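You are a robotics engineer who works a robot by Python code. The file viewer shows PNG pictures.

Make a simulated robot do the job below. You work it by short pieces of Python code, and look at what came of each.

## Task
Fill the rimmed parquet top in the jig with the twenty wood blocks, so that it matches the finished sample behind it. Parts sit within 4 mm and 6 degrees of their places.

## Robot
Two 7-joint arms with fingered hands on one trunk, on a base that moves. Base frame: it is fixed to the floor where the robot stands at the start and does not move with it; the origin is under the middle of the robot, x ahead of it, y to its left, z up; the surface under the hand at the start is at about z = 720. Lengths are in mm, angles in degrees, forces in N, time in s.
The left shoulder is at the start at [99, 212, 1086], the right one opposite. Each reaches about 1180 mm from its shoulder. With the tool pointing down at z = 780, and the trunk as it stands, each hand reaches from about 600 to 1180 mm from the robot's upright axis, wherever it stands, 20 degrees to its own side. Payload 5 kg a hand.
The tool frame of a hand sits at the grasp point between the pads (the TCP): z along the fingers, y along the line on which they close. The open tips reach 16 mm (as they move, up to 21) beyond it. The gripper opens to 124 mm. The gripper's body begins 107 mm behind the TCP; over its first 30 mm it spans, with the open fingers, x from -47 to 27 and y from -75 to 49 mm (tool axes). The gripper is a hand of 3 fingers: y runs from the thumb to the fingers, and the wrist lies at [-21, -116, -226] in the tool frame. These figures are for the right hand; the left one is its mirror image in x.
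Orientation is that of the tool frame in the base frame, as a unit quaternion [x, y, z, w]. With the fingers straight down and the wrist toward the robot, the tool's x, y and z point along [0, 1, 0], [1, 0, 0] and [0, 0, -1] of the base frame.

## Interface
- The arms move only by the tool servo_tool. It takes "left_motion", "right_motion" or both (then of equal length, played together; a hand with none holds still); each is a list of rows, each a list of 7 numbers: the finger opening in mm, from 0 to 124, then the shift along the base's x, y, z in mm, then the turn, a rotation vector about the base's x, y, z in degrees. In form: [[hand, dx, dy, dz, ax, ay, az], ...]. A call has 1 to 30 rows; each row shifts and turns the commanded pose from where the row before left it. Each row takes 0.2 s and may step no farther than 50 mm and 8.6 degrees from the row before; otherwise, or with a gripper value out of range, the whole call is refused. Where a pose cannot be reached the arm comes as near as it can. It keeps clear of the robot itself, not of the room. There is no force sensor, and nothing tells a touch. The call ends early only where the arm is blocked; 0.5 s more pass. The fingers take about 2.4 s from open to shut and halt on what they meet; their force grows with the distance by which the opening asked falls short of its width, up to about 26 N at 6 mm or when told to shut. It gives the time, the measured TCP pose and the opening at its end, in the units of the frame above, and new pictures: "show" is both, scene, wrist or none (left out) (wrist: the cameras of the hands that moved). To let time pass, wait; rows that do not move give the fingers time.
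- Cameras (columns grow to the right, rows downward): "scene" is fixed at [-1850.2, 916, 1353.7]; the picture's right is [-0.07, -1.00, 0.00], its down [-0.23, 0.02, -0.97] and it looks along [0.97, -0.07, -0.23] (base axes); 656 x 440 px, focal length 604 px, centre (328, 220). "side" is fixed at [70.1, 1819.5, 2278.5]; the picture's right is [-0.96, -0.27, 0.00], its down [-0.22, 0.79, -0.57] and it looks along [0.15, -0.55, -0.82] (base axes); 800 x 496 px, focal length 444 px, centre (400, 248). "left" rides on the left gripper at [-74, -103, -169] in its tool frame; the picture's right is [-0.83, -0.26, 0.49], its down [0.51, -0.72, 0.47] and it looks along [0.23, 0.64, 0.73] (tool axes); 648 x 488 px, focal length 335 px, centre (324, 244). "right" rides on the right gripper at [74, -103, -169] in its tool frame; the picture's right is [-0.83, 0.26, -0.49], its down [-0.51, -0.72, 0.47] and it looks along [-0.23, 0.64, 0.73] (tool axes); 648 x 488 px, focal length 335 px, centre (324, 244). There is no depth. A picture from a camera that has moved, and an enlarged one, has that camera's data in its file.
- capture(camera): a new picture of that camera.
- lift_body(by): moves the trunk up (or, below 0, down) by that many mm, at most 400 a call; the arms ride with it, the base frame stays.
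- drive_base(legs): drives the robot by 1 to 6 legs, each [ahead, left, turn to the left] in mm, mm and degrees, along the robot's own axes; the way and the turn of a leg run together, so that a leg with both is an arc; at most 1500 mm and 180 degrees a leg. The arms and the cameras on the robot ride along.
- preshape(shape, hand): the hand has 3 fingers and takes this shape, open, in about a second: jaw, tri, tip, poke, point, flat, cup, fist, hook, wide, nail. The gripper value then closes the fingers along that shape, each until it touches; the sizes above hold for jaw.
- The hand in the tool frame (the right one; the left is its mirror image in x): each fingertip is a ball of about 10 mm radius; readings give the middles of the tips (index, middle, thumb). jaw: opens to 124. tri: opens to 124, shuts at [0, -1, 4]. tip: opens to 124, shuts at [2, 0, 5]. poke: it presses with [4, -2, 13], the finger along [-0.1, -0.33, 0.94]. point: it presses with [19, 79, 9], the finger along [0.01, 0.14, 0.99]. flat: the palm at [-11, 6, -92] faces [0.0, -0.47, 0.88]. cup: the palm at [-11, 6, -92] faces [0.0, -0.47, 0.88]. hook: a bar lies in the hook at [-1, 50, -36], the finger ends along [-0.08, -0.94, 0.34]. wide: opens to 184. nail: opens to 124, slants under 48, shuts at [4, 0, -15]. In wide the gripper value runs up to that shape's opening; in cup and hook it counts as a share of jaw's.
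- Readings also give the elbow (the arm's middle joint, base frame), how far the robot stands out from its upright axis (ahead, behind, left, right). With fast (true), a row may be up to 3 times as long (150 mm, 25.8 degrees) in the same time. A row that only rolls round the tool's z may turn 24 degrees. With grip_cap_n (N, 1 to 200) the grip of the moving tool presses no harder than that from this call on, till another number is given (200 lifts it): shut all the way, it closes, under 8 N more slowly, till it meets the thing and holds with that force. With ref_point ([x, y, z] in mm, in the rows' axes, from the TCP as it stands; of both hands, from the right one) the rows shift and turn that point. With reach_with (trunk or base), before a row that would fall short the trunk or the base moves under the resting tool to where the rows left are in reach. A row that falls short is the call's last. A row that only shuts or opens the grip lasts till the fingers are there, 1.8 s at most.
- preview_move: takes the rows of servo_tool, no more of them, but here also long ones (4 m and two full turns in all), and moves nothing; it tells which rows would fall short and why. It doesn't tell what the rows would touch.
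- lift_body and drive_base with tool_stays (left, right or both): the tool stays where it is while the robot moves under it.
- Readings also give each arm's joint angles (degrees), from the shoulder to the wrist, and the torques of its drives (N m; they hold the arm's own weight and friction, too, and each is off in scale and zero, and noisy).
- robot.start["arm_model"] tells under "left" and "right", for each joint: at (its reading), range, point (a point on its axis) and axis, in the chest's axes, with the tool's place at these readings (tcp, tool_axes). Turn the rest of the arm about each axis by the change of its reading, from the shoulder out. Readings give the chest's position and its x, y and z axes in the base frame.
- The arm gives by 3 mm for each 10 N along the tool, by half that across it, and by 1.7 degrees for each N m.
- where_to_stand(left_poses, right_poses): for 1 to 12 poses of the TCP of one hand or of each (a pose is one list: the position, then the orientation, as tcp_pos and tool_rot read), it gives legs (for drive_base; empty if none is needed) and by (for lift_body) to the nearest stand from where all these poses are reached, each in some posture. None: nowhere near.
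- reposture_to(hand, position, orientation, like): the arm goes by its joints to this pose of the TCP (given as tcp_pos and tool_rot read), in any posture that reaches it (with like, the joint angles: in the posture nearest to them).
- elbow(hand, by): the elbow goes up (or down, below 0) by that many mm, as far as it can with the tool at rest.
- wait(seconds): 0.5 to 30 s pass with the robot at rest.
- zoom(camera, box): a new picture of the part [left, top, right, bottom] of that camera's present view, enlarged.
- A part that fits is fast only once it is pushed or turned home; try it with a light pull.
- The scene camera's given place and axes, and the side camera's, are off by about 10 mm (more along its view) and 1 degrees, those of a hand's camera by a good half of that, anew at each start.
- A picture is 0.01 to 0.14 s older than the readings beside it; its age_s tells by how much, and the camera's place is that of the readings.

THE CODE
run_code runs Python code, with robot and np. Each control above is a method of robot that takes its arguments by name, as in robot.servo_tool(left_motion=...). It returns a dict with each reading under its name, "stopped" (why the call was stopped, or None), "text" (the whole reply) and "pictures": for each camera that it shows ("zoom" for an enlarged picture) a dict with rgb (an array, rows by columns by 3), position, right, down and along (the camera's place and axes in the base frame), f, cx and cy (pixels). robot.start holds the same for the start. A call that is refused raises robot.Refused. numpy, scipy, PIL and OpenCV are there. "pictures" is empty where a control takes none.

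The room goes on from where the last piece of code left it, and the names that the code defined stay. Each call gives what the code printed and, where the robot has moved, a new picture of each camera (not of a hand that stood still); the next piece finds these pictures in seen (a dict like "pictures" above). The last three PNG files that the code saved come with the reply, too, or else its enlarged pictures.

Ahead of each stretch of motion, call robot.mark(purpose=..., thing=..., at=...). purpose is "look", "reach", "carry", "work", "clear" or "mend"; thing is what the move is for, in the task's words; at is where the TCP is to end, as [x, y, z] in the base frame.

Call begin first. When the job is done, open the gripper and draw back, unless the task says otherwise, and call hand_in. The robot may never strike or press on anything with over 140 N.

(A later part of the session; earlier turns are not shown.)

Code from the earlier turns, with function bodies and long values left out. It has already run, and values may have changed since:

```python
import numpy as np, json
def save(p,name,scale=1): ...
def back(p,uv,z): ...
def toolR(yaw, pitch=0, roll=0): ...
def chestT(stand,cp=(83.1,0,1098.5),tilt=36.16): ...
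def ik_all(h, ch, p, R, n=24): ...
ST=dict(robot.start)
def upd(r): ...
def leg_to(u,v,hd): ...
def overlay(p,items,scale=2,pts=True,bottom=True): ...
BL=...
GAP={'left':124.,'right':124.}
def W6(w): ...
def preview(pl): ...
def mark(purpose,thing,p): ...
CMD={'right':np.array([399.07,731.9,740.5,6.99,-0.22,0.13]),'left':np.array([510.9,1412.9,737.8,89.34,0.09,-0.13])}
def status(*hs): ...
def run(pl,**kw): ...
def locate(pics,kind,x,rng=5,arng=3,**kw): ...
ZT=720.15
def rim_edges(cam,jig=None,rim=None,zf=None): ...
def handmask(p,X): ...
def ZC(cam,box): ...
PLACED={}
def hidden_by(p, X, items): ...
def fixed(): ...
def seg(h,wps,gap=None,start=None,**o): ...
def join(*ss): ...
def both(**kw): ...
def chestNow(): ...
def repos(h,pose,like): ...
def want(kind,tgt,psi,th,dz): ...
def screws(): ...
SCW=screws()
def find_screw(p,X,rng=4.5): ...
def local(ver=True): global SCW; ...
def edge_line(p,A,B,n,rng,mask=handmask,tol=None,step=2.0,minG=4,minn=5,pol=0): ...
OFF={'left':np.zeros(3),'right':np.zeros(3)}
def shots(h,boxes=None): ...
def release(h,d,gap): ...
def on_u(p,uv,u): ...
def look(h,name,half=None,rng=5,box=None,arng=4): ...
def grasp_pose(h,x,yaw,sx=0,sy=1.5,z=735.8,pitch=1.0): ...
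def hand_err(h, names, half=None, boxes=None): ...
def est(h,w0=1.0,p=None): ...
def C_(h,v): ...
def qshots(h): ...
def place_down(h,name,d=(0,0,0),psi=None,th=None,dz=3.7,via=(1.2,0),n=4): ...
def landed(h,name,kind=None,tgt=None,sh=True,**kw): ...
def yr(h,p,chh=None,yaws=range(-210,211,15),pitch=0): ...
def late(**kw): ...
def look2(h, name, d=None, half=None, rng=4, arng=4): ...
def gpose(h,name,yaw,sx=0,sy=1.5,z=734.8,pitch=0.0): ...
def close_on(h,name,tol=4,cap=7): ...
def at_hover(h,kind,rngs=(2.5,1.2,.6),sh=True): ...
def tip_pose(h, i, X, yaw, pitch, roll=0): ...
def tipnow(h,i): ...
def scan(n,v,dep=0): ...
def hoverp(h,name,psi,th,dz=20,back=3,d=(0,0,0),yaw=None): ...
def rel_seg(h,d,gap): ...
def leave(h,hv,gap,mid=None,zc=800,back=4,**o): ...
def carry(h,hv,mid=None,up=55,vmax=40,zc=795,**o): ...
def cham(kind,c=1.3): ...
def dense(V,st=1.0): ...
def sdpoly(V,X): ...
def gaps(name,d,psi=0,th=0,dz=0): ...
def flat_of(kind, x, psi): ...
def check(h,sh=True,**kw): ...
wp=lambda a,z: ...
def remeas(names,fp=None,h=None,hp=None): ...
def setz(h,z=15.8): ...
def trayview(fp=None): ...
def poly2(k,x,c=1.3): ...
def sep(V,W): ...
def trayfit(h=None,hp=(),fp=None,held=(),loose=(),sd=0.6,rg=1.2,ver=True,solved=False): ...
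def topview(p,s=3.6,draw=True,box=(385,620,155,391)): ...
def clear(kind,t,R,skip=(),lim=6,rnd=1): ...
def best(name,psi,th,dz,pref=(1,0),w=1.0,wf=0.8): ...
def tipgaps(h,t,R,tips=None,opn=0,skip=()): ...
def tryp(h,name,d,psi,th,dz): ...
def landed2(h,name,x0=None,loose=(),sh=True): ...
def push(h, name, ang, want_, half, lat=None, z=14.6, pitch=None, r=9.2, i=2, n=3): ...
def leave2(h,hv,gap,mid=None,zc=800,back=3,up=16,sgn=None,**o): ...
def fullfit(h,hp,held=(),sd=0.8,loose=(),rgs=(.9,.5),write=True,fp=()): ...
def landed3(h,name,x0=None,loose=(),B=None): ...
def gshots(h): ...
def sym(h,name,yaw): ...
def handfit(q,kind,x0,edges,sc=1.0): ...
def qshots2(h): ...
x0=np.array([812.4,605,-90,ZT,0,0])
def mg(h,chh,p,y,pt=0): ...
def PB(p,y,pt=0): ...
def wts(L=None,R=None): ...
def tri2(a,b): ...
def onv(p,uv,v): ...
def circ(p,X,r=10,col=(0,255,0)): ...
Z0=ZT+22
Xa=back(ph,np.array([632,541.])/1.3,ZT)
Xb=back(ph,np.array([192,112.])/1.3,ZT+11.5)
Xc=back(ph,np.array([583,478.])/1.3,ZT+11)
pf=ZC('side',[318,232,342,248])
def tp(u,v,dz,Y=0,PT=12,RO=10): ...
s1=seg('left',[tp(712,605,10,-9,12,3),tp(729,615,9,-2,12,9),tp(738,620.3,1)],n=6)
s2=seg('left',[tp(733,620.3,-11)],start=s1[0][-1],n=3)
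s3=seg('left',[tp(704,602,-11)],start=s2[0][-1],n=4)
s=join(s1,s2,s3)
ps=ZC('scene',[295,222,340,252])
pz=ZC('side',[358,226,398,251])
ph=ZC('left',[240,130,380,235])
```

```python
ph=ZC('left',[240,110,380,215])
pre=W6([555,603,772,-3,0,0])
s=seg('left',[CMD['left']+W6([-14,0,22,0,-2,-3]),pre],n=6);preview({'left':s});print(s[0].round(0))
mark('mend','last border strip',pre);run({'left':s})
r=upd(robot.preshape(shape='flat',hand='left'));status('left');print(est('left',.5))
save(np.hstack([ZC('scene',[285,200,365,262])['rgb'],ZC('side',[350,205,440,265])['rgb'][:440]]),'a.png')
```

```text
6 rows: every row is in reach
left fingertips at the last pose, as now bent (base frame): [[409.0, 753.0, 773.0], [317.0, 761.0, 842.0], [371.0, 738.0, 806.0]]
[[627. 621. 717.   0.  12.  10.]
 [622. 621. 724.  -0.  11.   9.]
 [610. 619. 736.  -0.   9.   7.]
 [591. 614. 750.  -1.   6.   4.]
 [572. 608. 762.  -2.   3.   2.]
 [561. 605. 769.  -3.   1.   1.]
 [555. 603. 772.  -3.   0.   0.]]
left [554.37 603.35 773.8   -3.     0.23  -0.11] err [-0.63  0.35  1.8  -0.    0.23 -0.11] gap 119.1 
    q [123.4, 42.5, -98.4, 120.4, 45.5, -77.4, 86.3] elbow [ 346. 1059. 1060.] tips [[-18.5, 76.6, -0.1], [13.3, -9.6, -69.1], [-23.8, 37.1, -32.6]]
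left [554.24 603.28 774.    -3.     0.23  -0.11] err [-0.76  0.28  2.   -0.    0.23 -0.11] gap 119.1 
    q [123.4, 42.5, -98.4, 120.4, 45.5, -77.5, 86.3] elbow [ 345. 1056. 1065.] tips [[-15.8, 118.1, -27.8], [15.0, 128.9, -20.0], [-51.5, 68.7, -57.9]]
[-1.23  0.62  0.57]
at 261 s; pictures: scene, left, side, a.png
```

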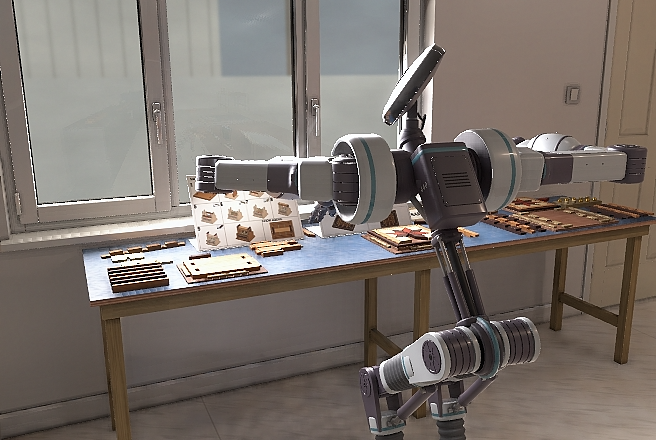

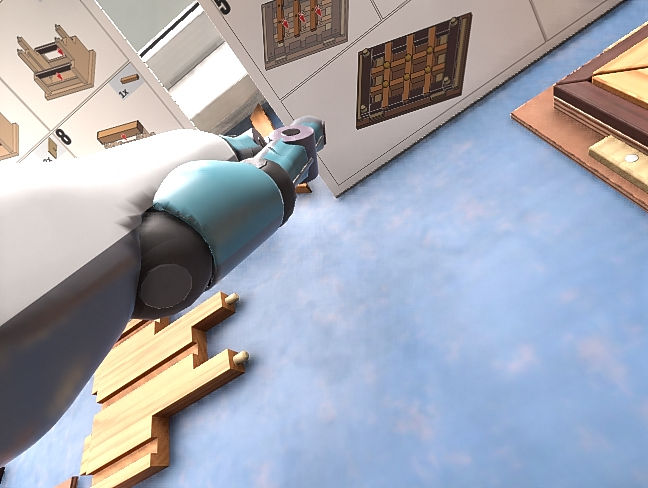

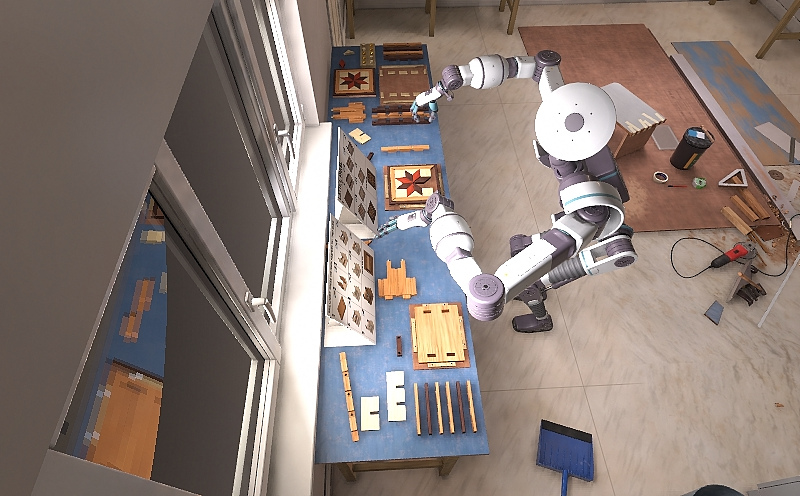

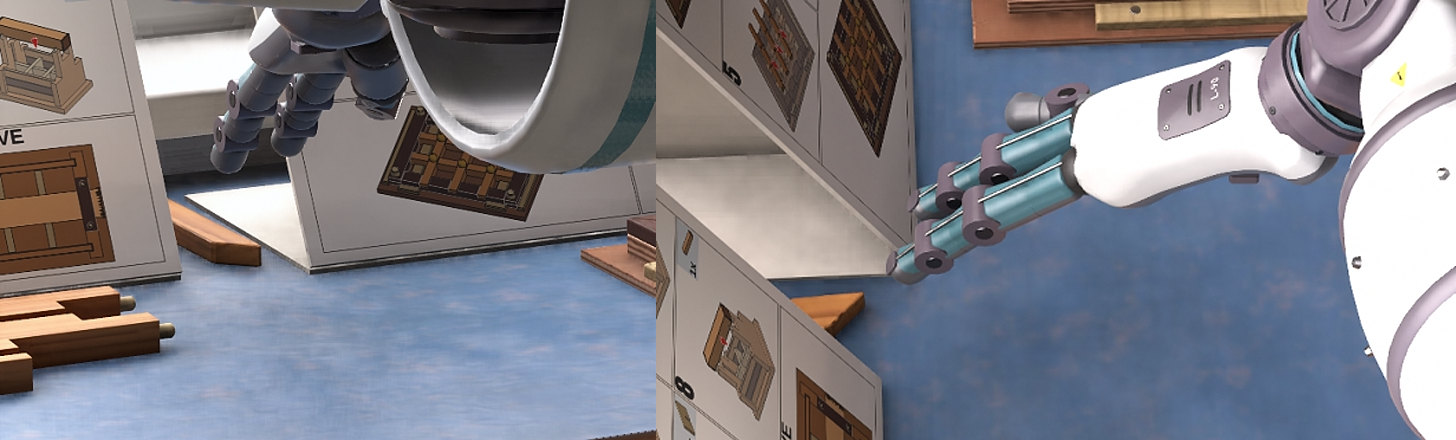

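```python
xs=locate([ph],'S',[811,603,-85.5,ZT],rng=5,arng=3,ver=True,mask=lambda p,X:X[0]>850 or handmask(p,X));save(overlay(ph,[('S',xs,(255,255,0))],1.3),'a.png')
pz=ZC('side',[350,222,400,253]);save(overlay(pz,[('S',xs,(255,255,0))],1.0,pts=False),'b.png')
print(poly2('S',xs,.01).round(1))
pw=ZC('left',[220,60,400,210]);save(overlay(pw,[('S',xs,(255,255,0))],1.3,pts=False),'c.png')
```

```text
S [809.21 600.62 -86.23 719.64   0.     0.  ] [(0, 54, 60, 0.02), (2, 55, 60, 0.06), (3, 4, 5, 0.03)]
[[703.7 583. ]
 [703.7 583. ]
 [916.1 597. ]
 [916.1 597. ]
 [893.5 616.8]
 [893.5 616.8]
 [723.5 605.6]
 [723.5 605.6]]
at 261 s; pictures: a.png, b.png, c.png
```

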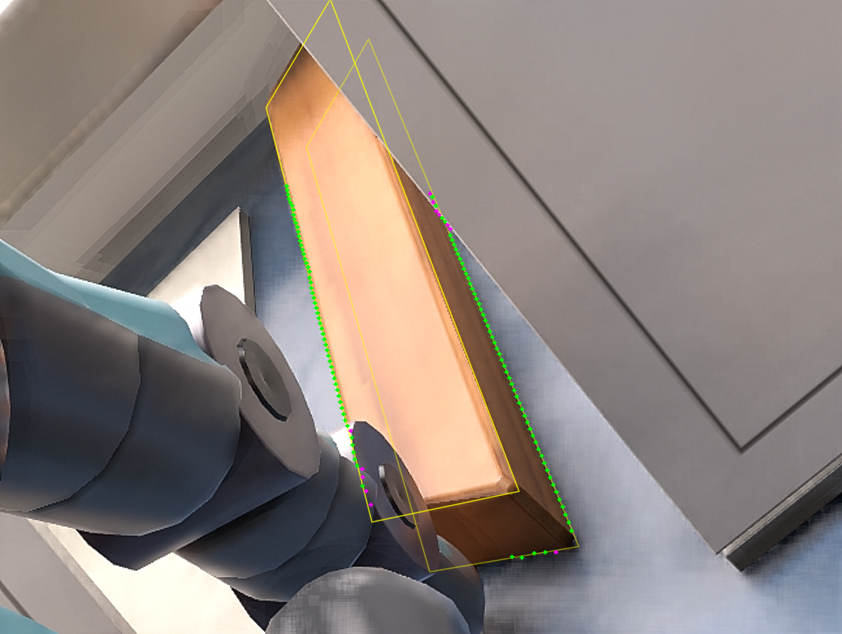

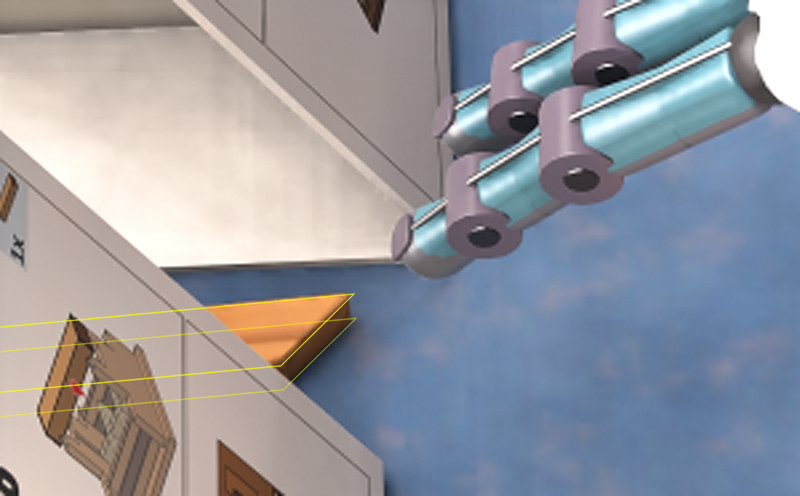

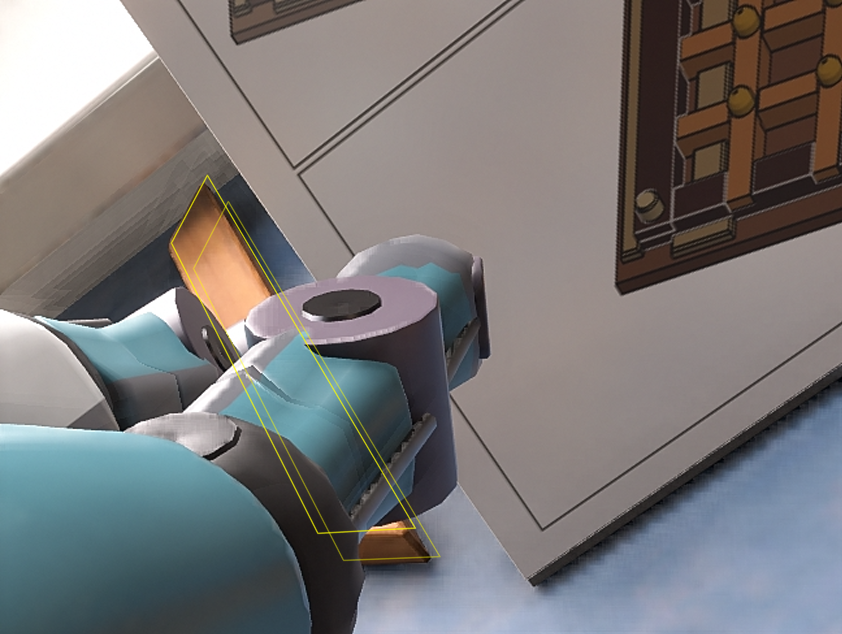

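```python
BL['S2']=('S',xs.copy())
TI=np.array([-15.8,118.1,-27.8]);TM=np.array([15.,128.9,-20.]);TT=np.array([-51.5,68.7,-57.9]);FD=np.array([0,.83,.56])
def dpost(X):
    out=[]
    for u0,k,ve,sg in ((677,.61,565.5,-1),(698,.59,634,1)):
        n=np.array([-1,0,k])/np.hypot(1,k);d=(X-[u0,0,723])@n;d=np.where(d<0,np.minimum(0,d+3),d);lat=np.maximum(0,-sg*(X[:,1]-ve));out.append(np.hypot(d,lat))
    return out
def fork(uc,yaw,pitch,dv=0,dz=0,xs=xs):
    from scipy.optimize import brentq
    ro=brentq(lambda r:(toolR(yaw,pitch,r)@(TM-TI))[2],-30,30);R=toolR(yaw,pitch,ro);a=np.radians(xs[2]+90);e=np.array([np.cos(a),np.sin(a),0]);l=np.array([-e[1],e[0],0])
    sp=(R@(TM-TI))@l;off=(sp-19.2)/2;c=np.array([xs[0],xs[1],0])+e*(uc-xs[0])/e[0]+l*dv+[0,0,ZT+12+np.sqrt(100-off**2)+dz]
    t=c-R@(TI+TM)/2;s_=np.arange(0,100,2.)[:,None];rad=np.where(s_[:,0]<12,10,11.5)
    I=t+(TI-s_*FD)@R.T;M=t+(TM-s_*FD)@R.T;T_=t+(TT-s_[:35]*np.array([0,.95,.2]))@R.T
    cl=dict(idx=(dpost(I)[0]-rad).min(),mid=(dpost(M)[1]-rad).min(),thumb=(dpost(T_)[0]-rad[:35]).min(),thz=T_[:,2].min()-ZT-12)
    return np.r_[t-OFF['left'],yaw,pitch,ro],round(np.degrees(np.arcsin(off/10))),{k:round(float(v),1) for k,v in cl.items()},I[0].round(1),M[0].round(1)
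for pt in (0,8,14):
    for y in (0,-4,-8,-12):
        f=fork(734,y,pt);print(pt,y,f[0].round(1),*f[1:])
```

```text
0 0 [611.7 601.3 716.1   0.    0.   14.2] 36 {'idx': -2.2, 'mid': 14.1, 'thumb': 7.5, 'thz': 28.5} [728.6 579.8 739.7] [739.4 611.6 739.7]
0 -4 [612.5 609.9 716.4  -4.    0.   14.2] 33 {'idx': 0.5, 'mid': 13.3, 'thumb': 11.0, 'thz': 28.8} [727.5 580.2 740. ] [740.5 611.1 740. ]
0 -8 [613.8 618.4 716.7  -8.    0.   14.2] 29 {'idx': 3.0, 'mid': 12.4, 'thumb': 14.2, 'thz': 29.2} [726.4 580.7 740.4] [741.6 610.6 740.4]
0 -12 [615.7 626.8 717.1 -12.    0.   14.2] 25 {'idx': 5.4, 'mid': 11.3, 'thumb': 17.2, 'thz': 29.5} [725.4 581.2 740.7] [742.6 610.1 740.7]
8 0 [616.2 600.2 698.9   0.    8.   11.5] 36 {'idx': -1.2, 'mid': 13.5, 'thumb': 7.1, 'thz': 23.4} [728.5 579.8 739.7] [739.5 611.5 739.7]
8 -4 [616.8 608.5 699.2  -4.    8.   11.5] 33 {'idx': 1.6, 'mid': 12.6, 'thumb': 10.5, 'thz': 23.7} [727.5 580.2 740.1] [740.5 611.1 740.1]
8 -8 [618.1 616.7 699.5  -8.    8.   11.5] 29 {'idx': 4.2, 'mid': 11.5, 'thumb': 13.7, 'thz': 24.1} [726.4 580.7 740.4] [741.6 610.6 740.4]
8 -12 [619.9 624.8 699.8 -12.    8.   11.5] 25 {'idx': 6.5, 'mid': 10.1, 'thumb': 16.6, 'thz': 24.4} [725.4 581.3 740.7] [742.6 610.1 740.7]
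14 0 [621.1 599.3 686.5   0.   14.    9.3] 36 {'idx': -0.5, 'mid': 13.2, 'thumb': 6.5, 'thz': 16.8} [728.4 579.8 739.8] [739.6 611.5 739.8]
14 -4 [621.7 607.3 686.8  -4.   14.    9.3] 32 {'idx': 2.4, 'mid': 12.1, 'thumb': 9.9, 'thz': 17.1} [727.3 580.3 740.1] [740.7 611.1 740.1]
14 -8 [622.8 615.2 687.2  -8.   14.    9.3] 28 {'idx': 5.0, 'mid': 10.7, 'thumb': 13.0, 'thz': 17.4} [726.3 580.8 740.4] [741.7 610.6 740.4]
14 -12 [624.5 623.  687.5 -12.   14.    9.3] 24 {'idx': 7.4, 'mid': 9.2, 'thumb': 15.9, 'thz': 17.7} [725.3 581.3 740.7] [742.7 610.  740.7]
at 261 s; pictures: none, as the robot has not moved
```

```python
OFF['left']=np.array([-1.,.4,.3])
f=fork(737,-4.5,3,dv=.6);print(f);g=f[0]
s1=seg('left',[g+W6([-26,1.5,22]),g+W6([-3,.5,4])],n=6);s2=seg('left',[g+W6([-7,0,-18])],start=s1[0][-1],n=4);s3=seg('left',[g+W6([-32,.7,-18])],start=s2[0][-1],n=4)
s=join(s1,s2,s3);preview({'left':s});print(s[0].round(1))
mark('work','last border strip',s[0][-1]);run({'left':s})
ps=ZC('scene',[295,222,340,252]);pz=ZC('side',[358,226,398,251])
save(np.hstack([overlay(ps,[('S',xs,(255,255,0))],1.0,pts=False),overlay(pz,[('S',xs,(255,255,0))],1.0,pts=False)[:440]]),'a.png');print(ST['left_joint torques'])
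pf=ZC('side',[318,232,342,248]);save(overlay(pf,[('S',xs,(255,255,0))],1.0,pts=False),'b.png')
```

```text
(array([616.68, 611.47, 710.18,  -4.5 ,   3.  ,  13.19]), 32, {'idx': 1.8, 'mid': 12.2, 'thumb': 8.8, 'thz': 27.0}, array([730.3, 581.1, 740.1]), array([743.6, 611.9, 740.1]))
14 rows: every row is in reach
left fingertips at the last pose, as now bent (base frame): [[472.0, 776.0, 723.0], [475.0, 809.0, 723.0], [435.0, 724.0, 742.0]]
[[555.  603.  772.   -3.    0.    0. ]
 [558.8 604.1 767.7  -3.2   0.3   1.4]
 [566.9 606.2 758.8  -3.5   1.    4.2]
 [580.1 609.1 744.9  -3.9   1.9   8.3]
 [596.9 611.6 728.4  -4.4   2.7  12. ]
 [608.  612.1 718.8  -4.5   3.   13.1]
 [613.7 612.  714.2  -4.5   3.   13.2]
 [613.  611.9 710.2  -4.5   3.   13.2]
 [611.5 611.7 702.3  -4.5   3.   13.2]
 [610.3 611.5 695.5  -4.5   3.   13.2]
 [609.7 611.5 692.2  -4.5   3.   13.2]
 [605.2 611.6 692.2  -4.5   3.   13.2]
 [596.2 611.8 692.2  -4.5   3.   13.2]
 [588.5 612.1 692.2  -4.5   3.   13.2]
 [584.7 612.2 692.2  -4.5   3.   13.2]]
left [586.44 612.48 694.6   -4.57   3.95  13.11] err [ 1.76  0.31  2.42 -0.07  0.95 -0.08] gap 0.0 
    q [120.5, 35.7, -105.5, 113.2, 34.8, -81.9, 84.4] elbow [ 373. 1010. 1038.] tips [[-18.2, 119.3, -31.5], [17.3, 130.5, -22.5], [-52.3, 68.6, -58.3]]
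[36.09, -1.31, 15.3, 3.06, 0.16, 0.13, 0.04]
at 264 s; pictures: scene, left, side, a.png, b.png
```

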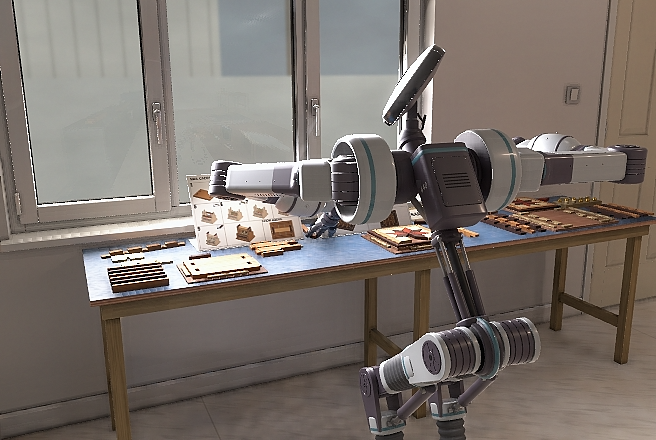

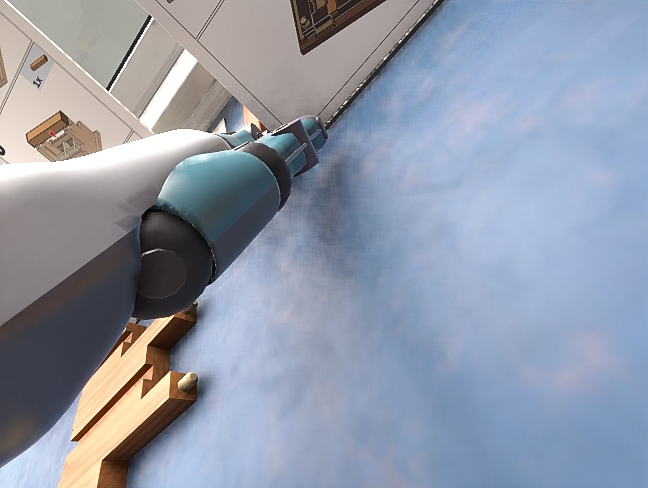

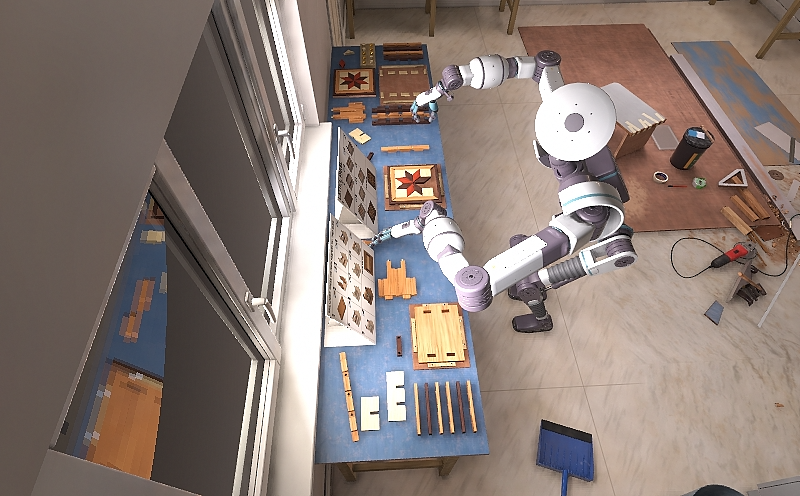

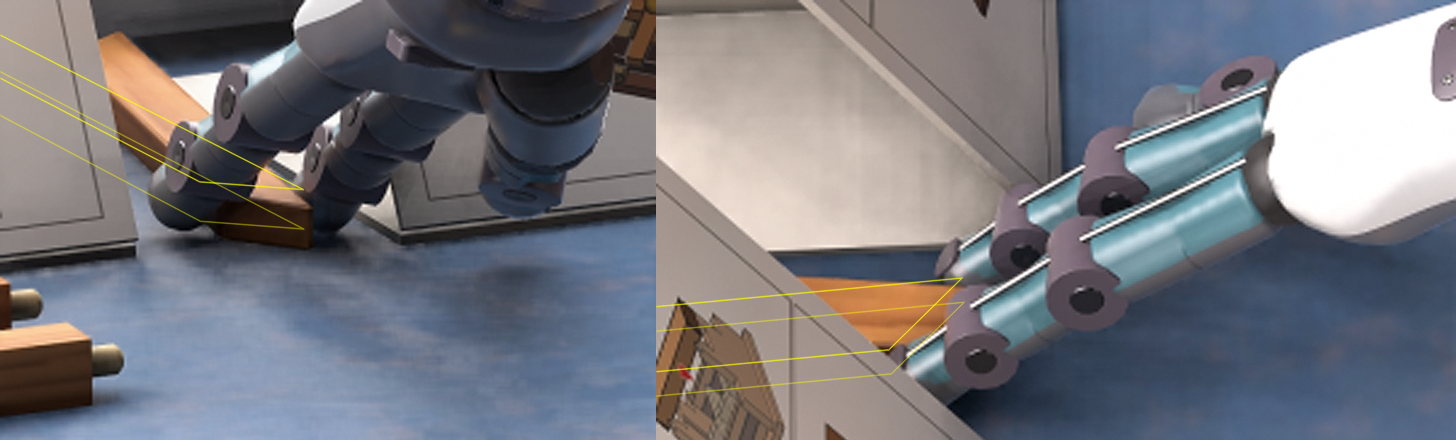

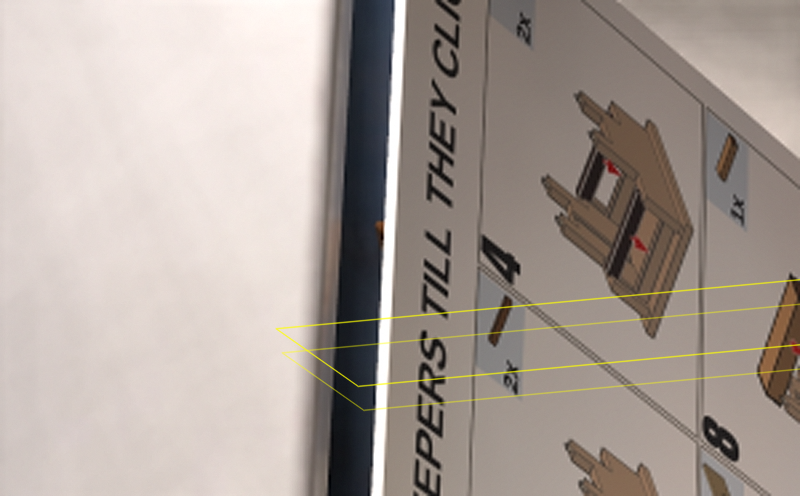

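```python
c0=CMD['left'].copy();e1=c0+W6([-75,-2,6,2,0,0])
s=seg('left',[c0+W6([-12,0,5]),e1],n=7);preview({'left':s})
mark('work','last border strip',e1);run({'left':s})
ps=ZC('scene',[295,222,355,262]);pz=ZC('side',[350,218,420,262])
save(np.hstack([overlay(ps,[('S',xs,(255,255,0))],1.0,pts=False),overlay(pz,[('S',xs,(255,255,0))],1.0,pts=False)[:440]]),'a.png')
```

```text
7 rows: every row is in reach
left fingertips at the last pose, as now bent (base frame): [[404.0, 751.0, 732.0], [405.0, 789.0, 733.0], [366.0, 699.0, 748.0]]
left [510.25 611.22 699.9   -2.5    3.8   13.17] err [ 0.57  1.06  1.72  0.    0.8  -0.02] gap 0.0 
    q [119.7, 36.1, -106.1, 122.8, 34.1, -90.6, 91.5] elbow [ 368. 1014. 1029.] tips [[-18.4, 118.8, -29.3], [15.9, 130.0, -21.5], [-52.3, 68.6, -58.3]]
at 266 s; pictures: scene, left, side, a.png
```

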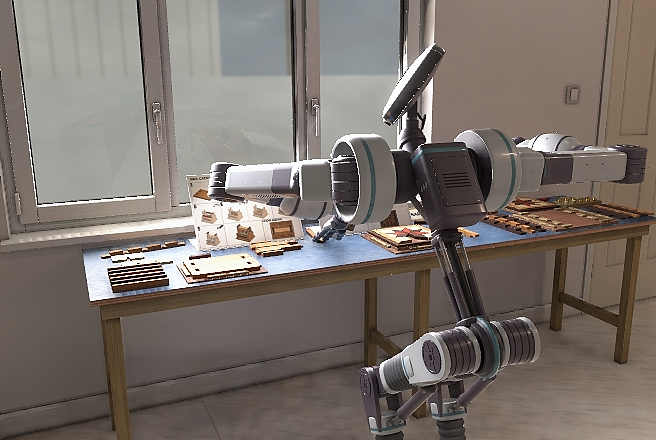

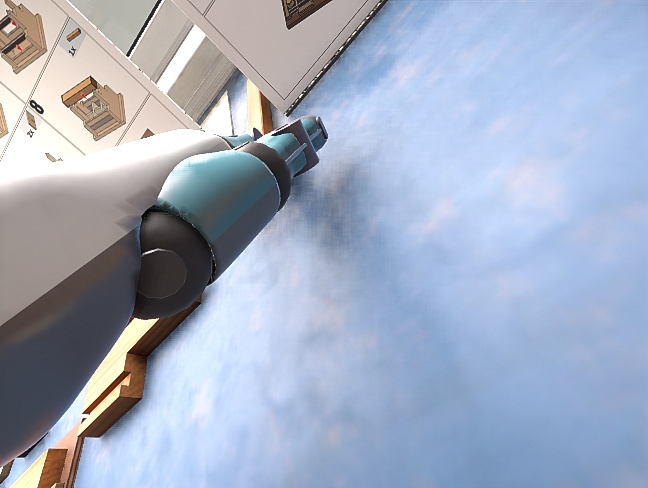

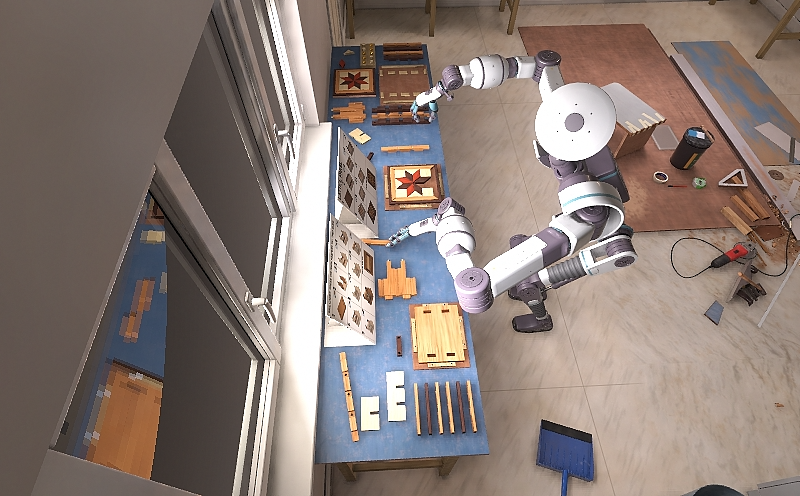

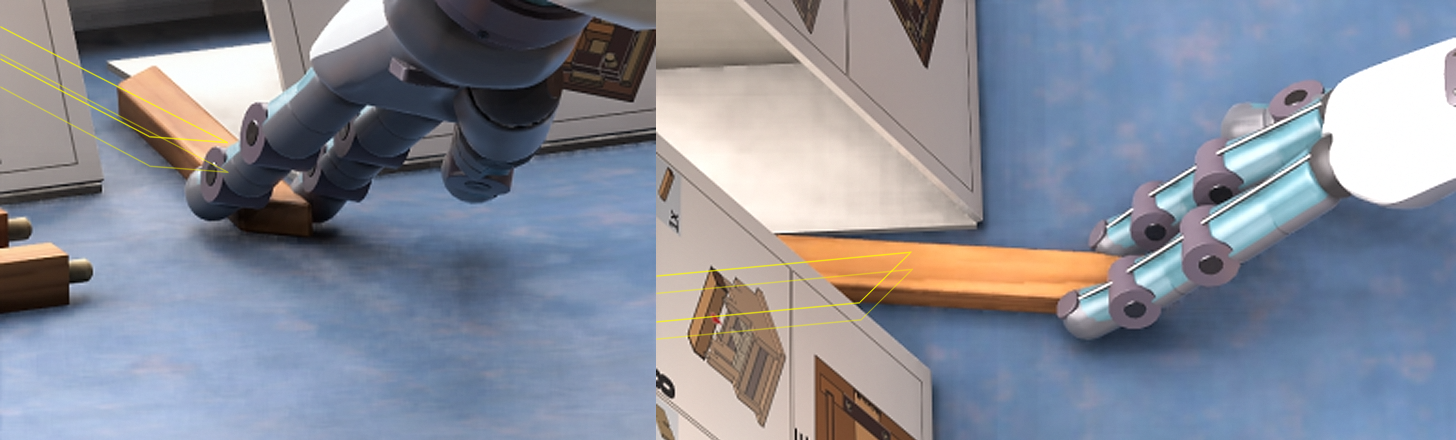

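```python
c0=CMD['left'].copy()
for du,dy in ((-125,0),(-125,-8),(-110,0)):
    e1=c0+W6([du,-124*np.radians(dy),0,dy,0,0]);s=seg('left',[e1],n=8);preview({'left':s})
    print([ (lambda s:(round(s[0][0]),s[0][1].round()) if s else -1)(ik_all('left',chestNow(),e1[:3],toolR(*e1[3:])))])
```

```text
8 rows: every row is in reach
left fingertips at the last pose, as now bent (base frame): [[285.0, 711.0, 730.0], [286.0, 748.0, 731.0], [248.0, 659.0, 748.0]]
[(7, array([  34.,   -8.,  -26.,  137.,  -34., -100.,    2.]))]
8 rows: every row is in reach
left fingertips at the last pose, as now bent (base frame): [[279.0, 711.0, 730.0], [286.0, 747.0, 731.0], [236.0, 665.0, 748.0]]
[(4, array([  35.,   -2.,  -24.,  140.,  -23., -101.,   -0.]))]
8 rows: every row is in reach
left fingertips at the last pose, as now bent (base frame): [[299.0, 716.0, 730.0], [301.0, 753.0, 731.0], [262.0, 664.0, 748.0]]
[(9, array([  36.,   -8.,  -25.,  135.,  -33., -100.,    3.]))]
at 266 s; pictures: scene, side
```

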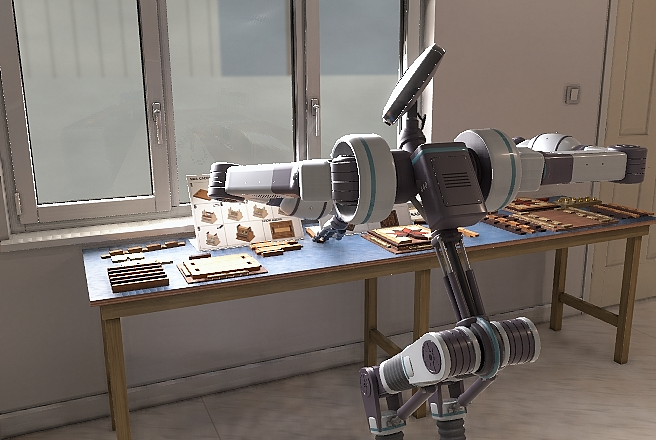

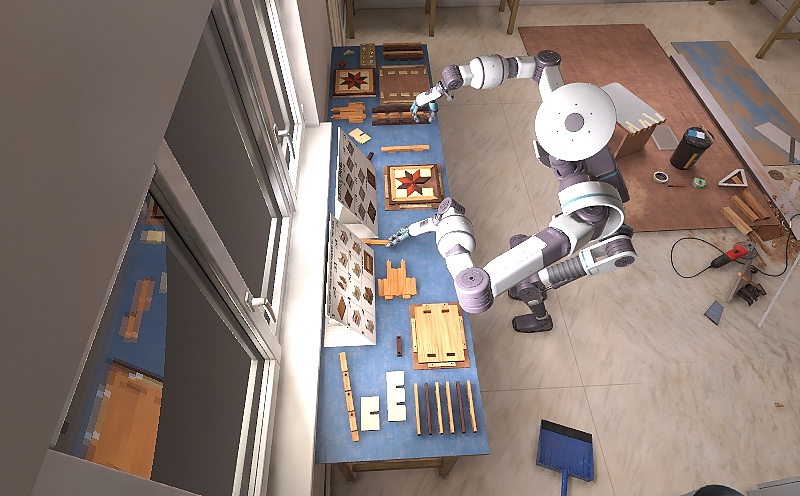

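```python
e1=c0+W6([-128,2,0,0,0,0]);s1=seg('left',[e1],n=8);s2=seg('left',[e1+W6([2,0,26])],start=s1[0][-1],n=5);s=join(s1,s2);preview({'left':s})
mark('work','last border strip',e1);run({'left':s})
ps=ZC('scene',[295,222,365,269]);pz=ZC('side',[365,215,445,265])
save(np.hstack([ps['rgb'],pz['rgb'][:440]]),'a.png')
```

```text
13 rows: every row is in reach
left fingertips at the last pose, as now bent (base frame): [[283.0, 713.0, 756.0], [285.0, 750.0, 757.0], [246.0, 661.0, 774.0]]
left [383.35 612.18 724.    -2.68   3.13  13.26] err [-0.33  0.01 -0.18 -0.18  0.13  0.07] gap 118.9 
    q [118.9, 35.1, -106.7, 139.1, 34.9, -104.5, 101.8] elbow [ 373. 1006. 1023.] tips [[-15.9, 118.4, -30.7], [15.3, 130.9, -24.1], [-52.3, 68.6, -58.3]]
at 269 s; pictures: scene, left, side, a.png
```

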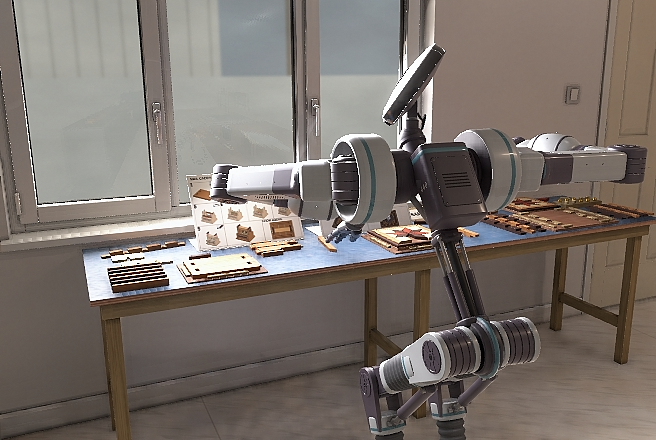

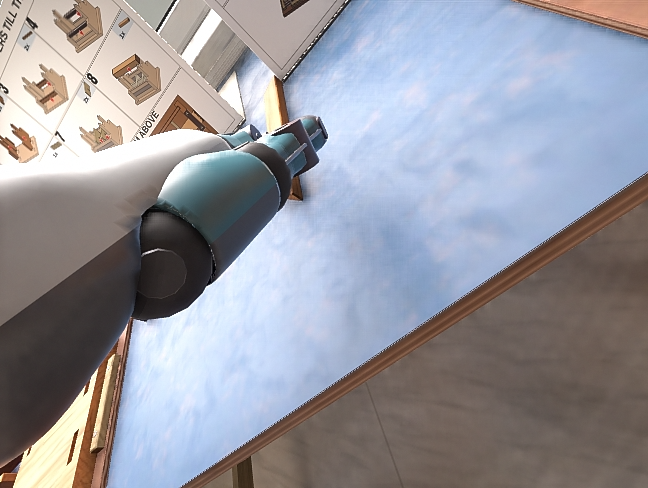

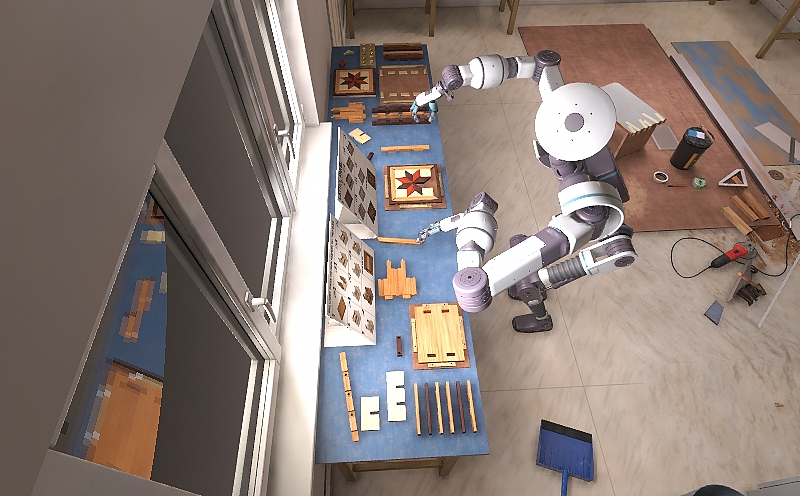

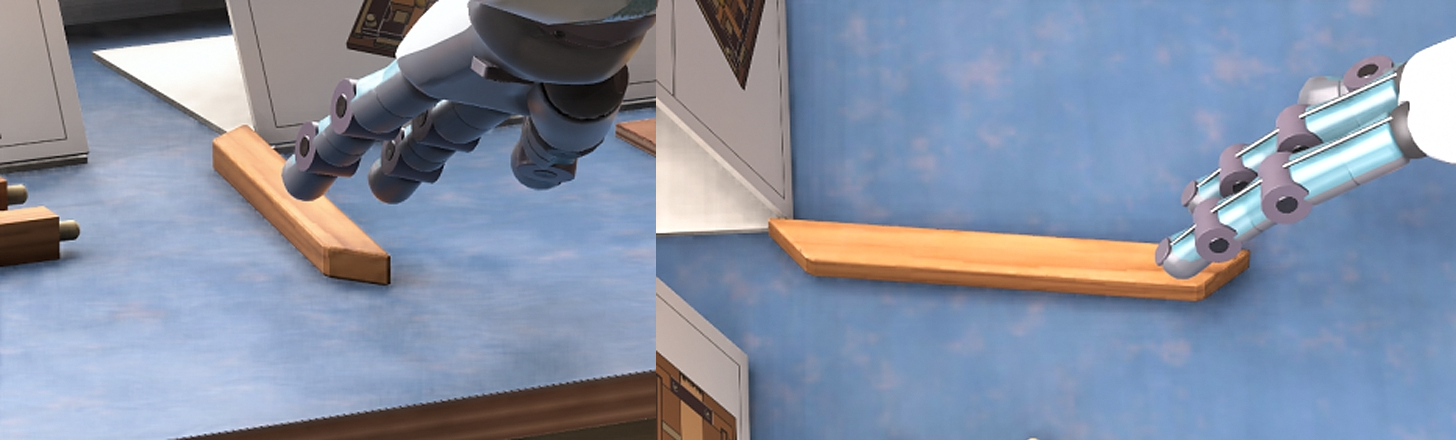

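```python
xs=locate([ZC('side',[365,215,445,265]),ZC('scene',[295,222,365,269])],'S',[582,586,-96.5,ZT],rng=6,arng=3,ver=True,mask=lambda p,X:X[0]<540 and p['cam']=='side');BL['S2']=('S',xs.copy())
upL=W6([440,610,850,0,0,0]);upR=W6([365,-100,860,-45,0,0])
pl=both(left=seg('left',[CMD['left']+W6([8,0,45,0,-1,-4]),upL],n=6),right=seg('right',[upR],gap=80,n=6));preview(pl)
mark('clear','last border strip',upL);run(pl)
r=upd(robot.preshape(shape='jaw',hand='left'));GAP['left']=124;status('left')
print(leg_to(0,-300,27))
for st in [(0,-300,27),(20,-300,30),(0,-270,27)]:
    c=chestT(st)
    print(st,'R: Rr4',mg('right',c,[842,-730,735],-16.5),'T4',mg('right',c,[823,-856,735],101),mg('right',c,[823,-856,735],92),
      'R3',mg('right',c,[450,290,760],45,10),'T180',mg('right',c,[435,273,765],180),
      '| L: S',mg('left',c,[582,586,735],83.5),'front',mg('left',c,[406,273,760],0,-5))
```

```text
S [583.65 590.03 -97.49 719.64   0.     0.  ] [(0, 70, 72, -0.01), (1, 11, 11, 0.01), (2, 63, 63, -0.06), (0, 77, 86, 0.07), (1, 0, 2, 0.55), (2, 70, 77, 0.1), (3, 10, 11, 0.09)]
6 rows: every row is in reach
left fingertips at the last pose, as now bent (base frame): [[336.0, 743.0, 881.0], [338.0, 776.0, 875.0], [301.0, 693.0, 909.0]]
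right fingertips at the last pose, as now bent (base frame): [[410.0, 16.0, 855.0], [400.0, -5.0, 855.0], [350.0, 36.0, 856.0]]
Traceback (most recent call last):
  File "code195", line 4, in <module>
    mark('clear','last border strip',upL);run(pl)
                                          ~~~^^^^
  File "code28", line 18, in run
    r=upd(robot.servo_tool(**{h+'_motion':v[1][i:i+30] for h,v in pl.items()},**kw))
          ~~~~~~~~~~~~~~~~^^^^^^^^^^^^^^^^^^^^^^^^^^^^^^^^^^^^^^^^^^^^^^^^^^^^^^^^^
Refused: row 3 steps farther than a row can; nothing moved
at 269 s; pictures: scene, side, 1123_zoom.png, 1124_zoom.png
```

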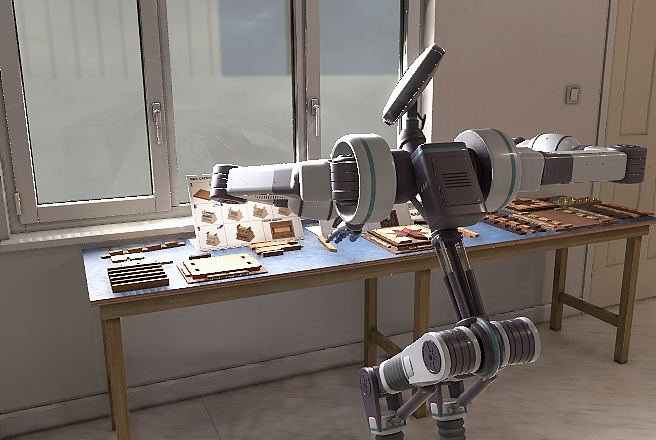

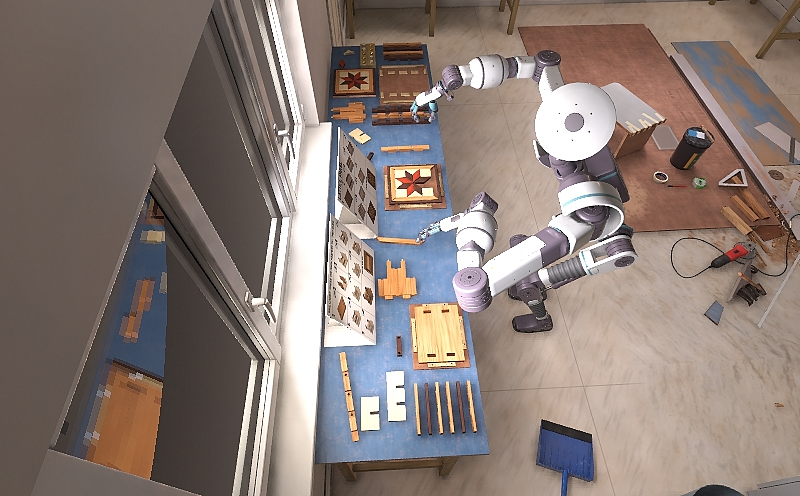

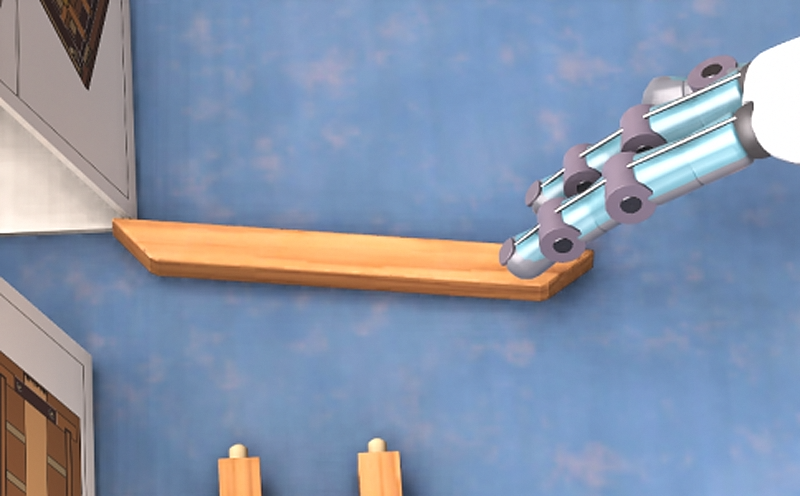

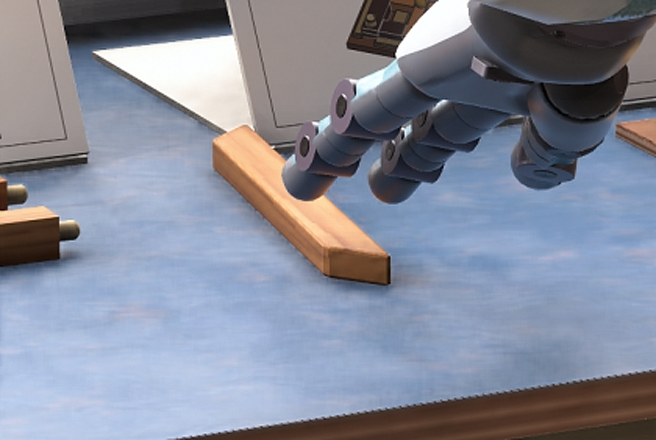

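```python
pl=both(left=seg('left',[CMD['left']+W6([8,0,45,0,-1,-4]),upL],n=8),right=seg('right',[upR],gap=80,n=8))
mark('clear','last border strip',upL);run(pl)
r=upd(robot.preshape(shape='jaw',hand='left'));GAP['left']=124;status('left')
fp=fixed()
for p in fp:
    for A,B,n,t in rim_edges(p):
        o=edge_line(p,A,B,n,1.8,mask=lambda p,X:hidden_by(p,X+n*1.2,list(PLACED.values())) or hidden_by(p,X-n*1.2,list(PLACED.values())),tol=np.radians(.4),minn=6)
        if o: print(p['cam'],t,o['off'].round(2),o['n'],round(o['frac'],2),round(o['g']))
    for k,X in SCW.items():
        o=find_screw(p,X,3.5)
        if o and o[2]>.8: print(p['cam'],'screw',k,(back(p,o[0],X[2])-X).round(2),round(o[2],2))
save(topview(fp[0]),'a.png')
print(leg_to(0,-300,27))
for st in [(0,-300,27),(20,-300,30),(0,-270,27)]:
    c=chestT(st)
    print(st,'R: Rr4',mg('right',c,[842,-730,735],-16.5),'T4',mg('right',c,[823,-856,735],101),mg('right',c,[823,-856,735],92),
      'R3',mg('right',c,[450,290,760],45,10),'T180',mg('right',c,[435,273,765],180),
      '| L: S',mg('left',c,[582,586,735],83.5),'front',mg('left',c,[406,273,760],0,-5))
```

```text
left [438.9  611.17 851.9   -0.05  -0.13   0.19] err [-1.1   1.17  1.9  -0.05 -0.13  0.19] gap 118.9 
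    q [126.6, 44.9, -91.2, 137.2, 52.7, -93.1, 95.2] elbow [ 333. 1073. 1085.] tips [[-16.7, 119.1, -30.5], [15.3, 130.9, -24.1], [-52.3, 68.6, -58.3]]
right [ 365.55 -102.61  861.6   -45.      0.1    -0.06] err [ 0.55 -2.61  1.6   0.    0.1  -0.06] gap 77.1 
    q [134.0, 101.3, -96.2, 119.0, 56.7, -73.5, 63.3] elbow [-169. -104. 1072.] tips [[7.6, 49.0, 5.3], [-15.1, 50.0, 5.4], [0.2, -49.8, 2.8]]
left [438.65 611.05 851.8   -0.05  -0.07   0.09] err [-1.35  1.05  1.8  -0.05 -0.07  0.09] gap 118.5 
    q [126.6, 44.9, -91.2, 137.2, 52.6, -93.1, 95.2] elbow [ 333. 1073. 1085.] tips [[-9.3, 73.1, 3.7], [17.4, 78.1, 5.6], [-10.8, -63.3, 4.6]]
side (1, 'it') [-1.95 -2.14] 18 1.0 105
side (2, 'ib') [-0.25 -0.47] 98 1.0 57
side (2, 'ot') [-1.26 -1.5 ] 113 0.97 54
side (3, 'ot2') [-0.41 -0.45] 116 1.0 99
side screw (0, -1) [0.15 0.15 0.  ] 0.81
side screw (0, 1) [0.05 0.35 0.  ] 0.83
side screw (1, -1) [0.05 0.35 0.  ] 0.84
side screw (2, -1) [0.05 0.25 0.  ] 0.88
side screw (2, 1) [-0.15  0.35  0.  ] 0.84
scene (0, 'ot2') [0.19 0.95] 9 1.0 84
scene (1, 'it2') [0.9 0.7] 103 1.0 39
scene (2, 'it2') [-0.16 -0.05] 84 0.82 89
scene (3, 'ot2') [-1.07 -2.22] 66 0.57 126
scene screw (1, 1) [-0.05 -0.05  0.  ] 0.81
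[-16.336541359086027, -907.1509390091421, 30.950000000000003]
(0, -300, 27) R: Rr4 39 T4 22 28 R3 24 T180 16 | L: S 29 front 19
(20, -300, 30) R: Rr4 36 T4 33 35 R3 27 T180 20 | L: S 28 front 18
(0, -270, 27) R: Rr4 42 T4 18 25 R3 28 T180 20 | L: S 26 front 16
at 272 s; pictures: scene, right, left, side, a.png
```

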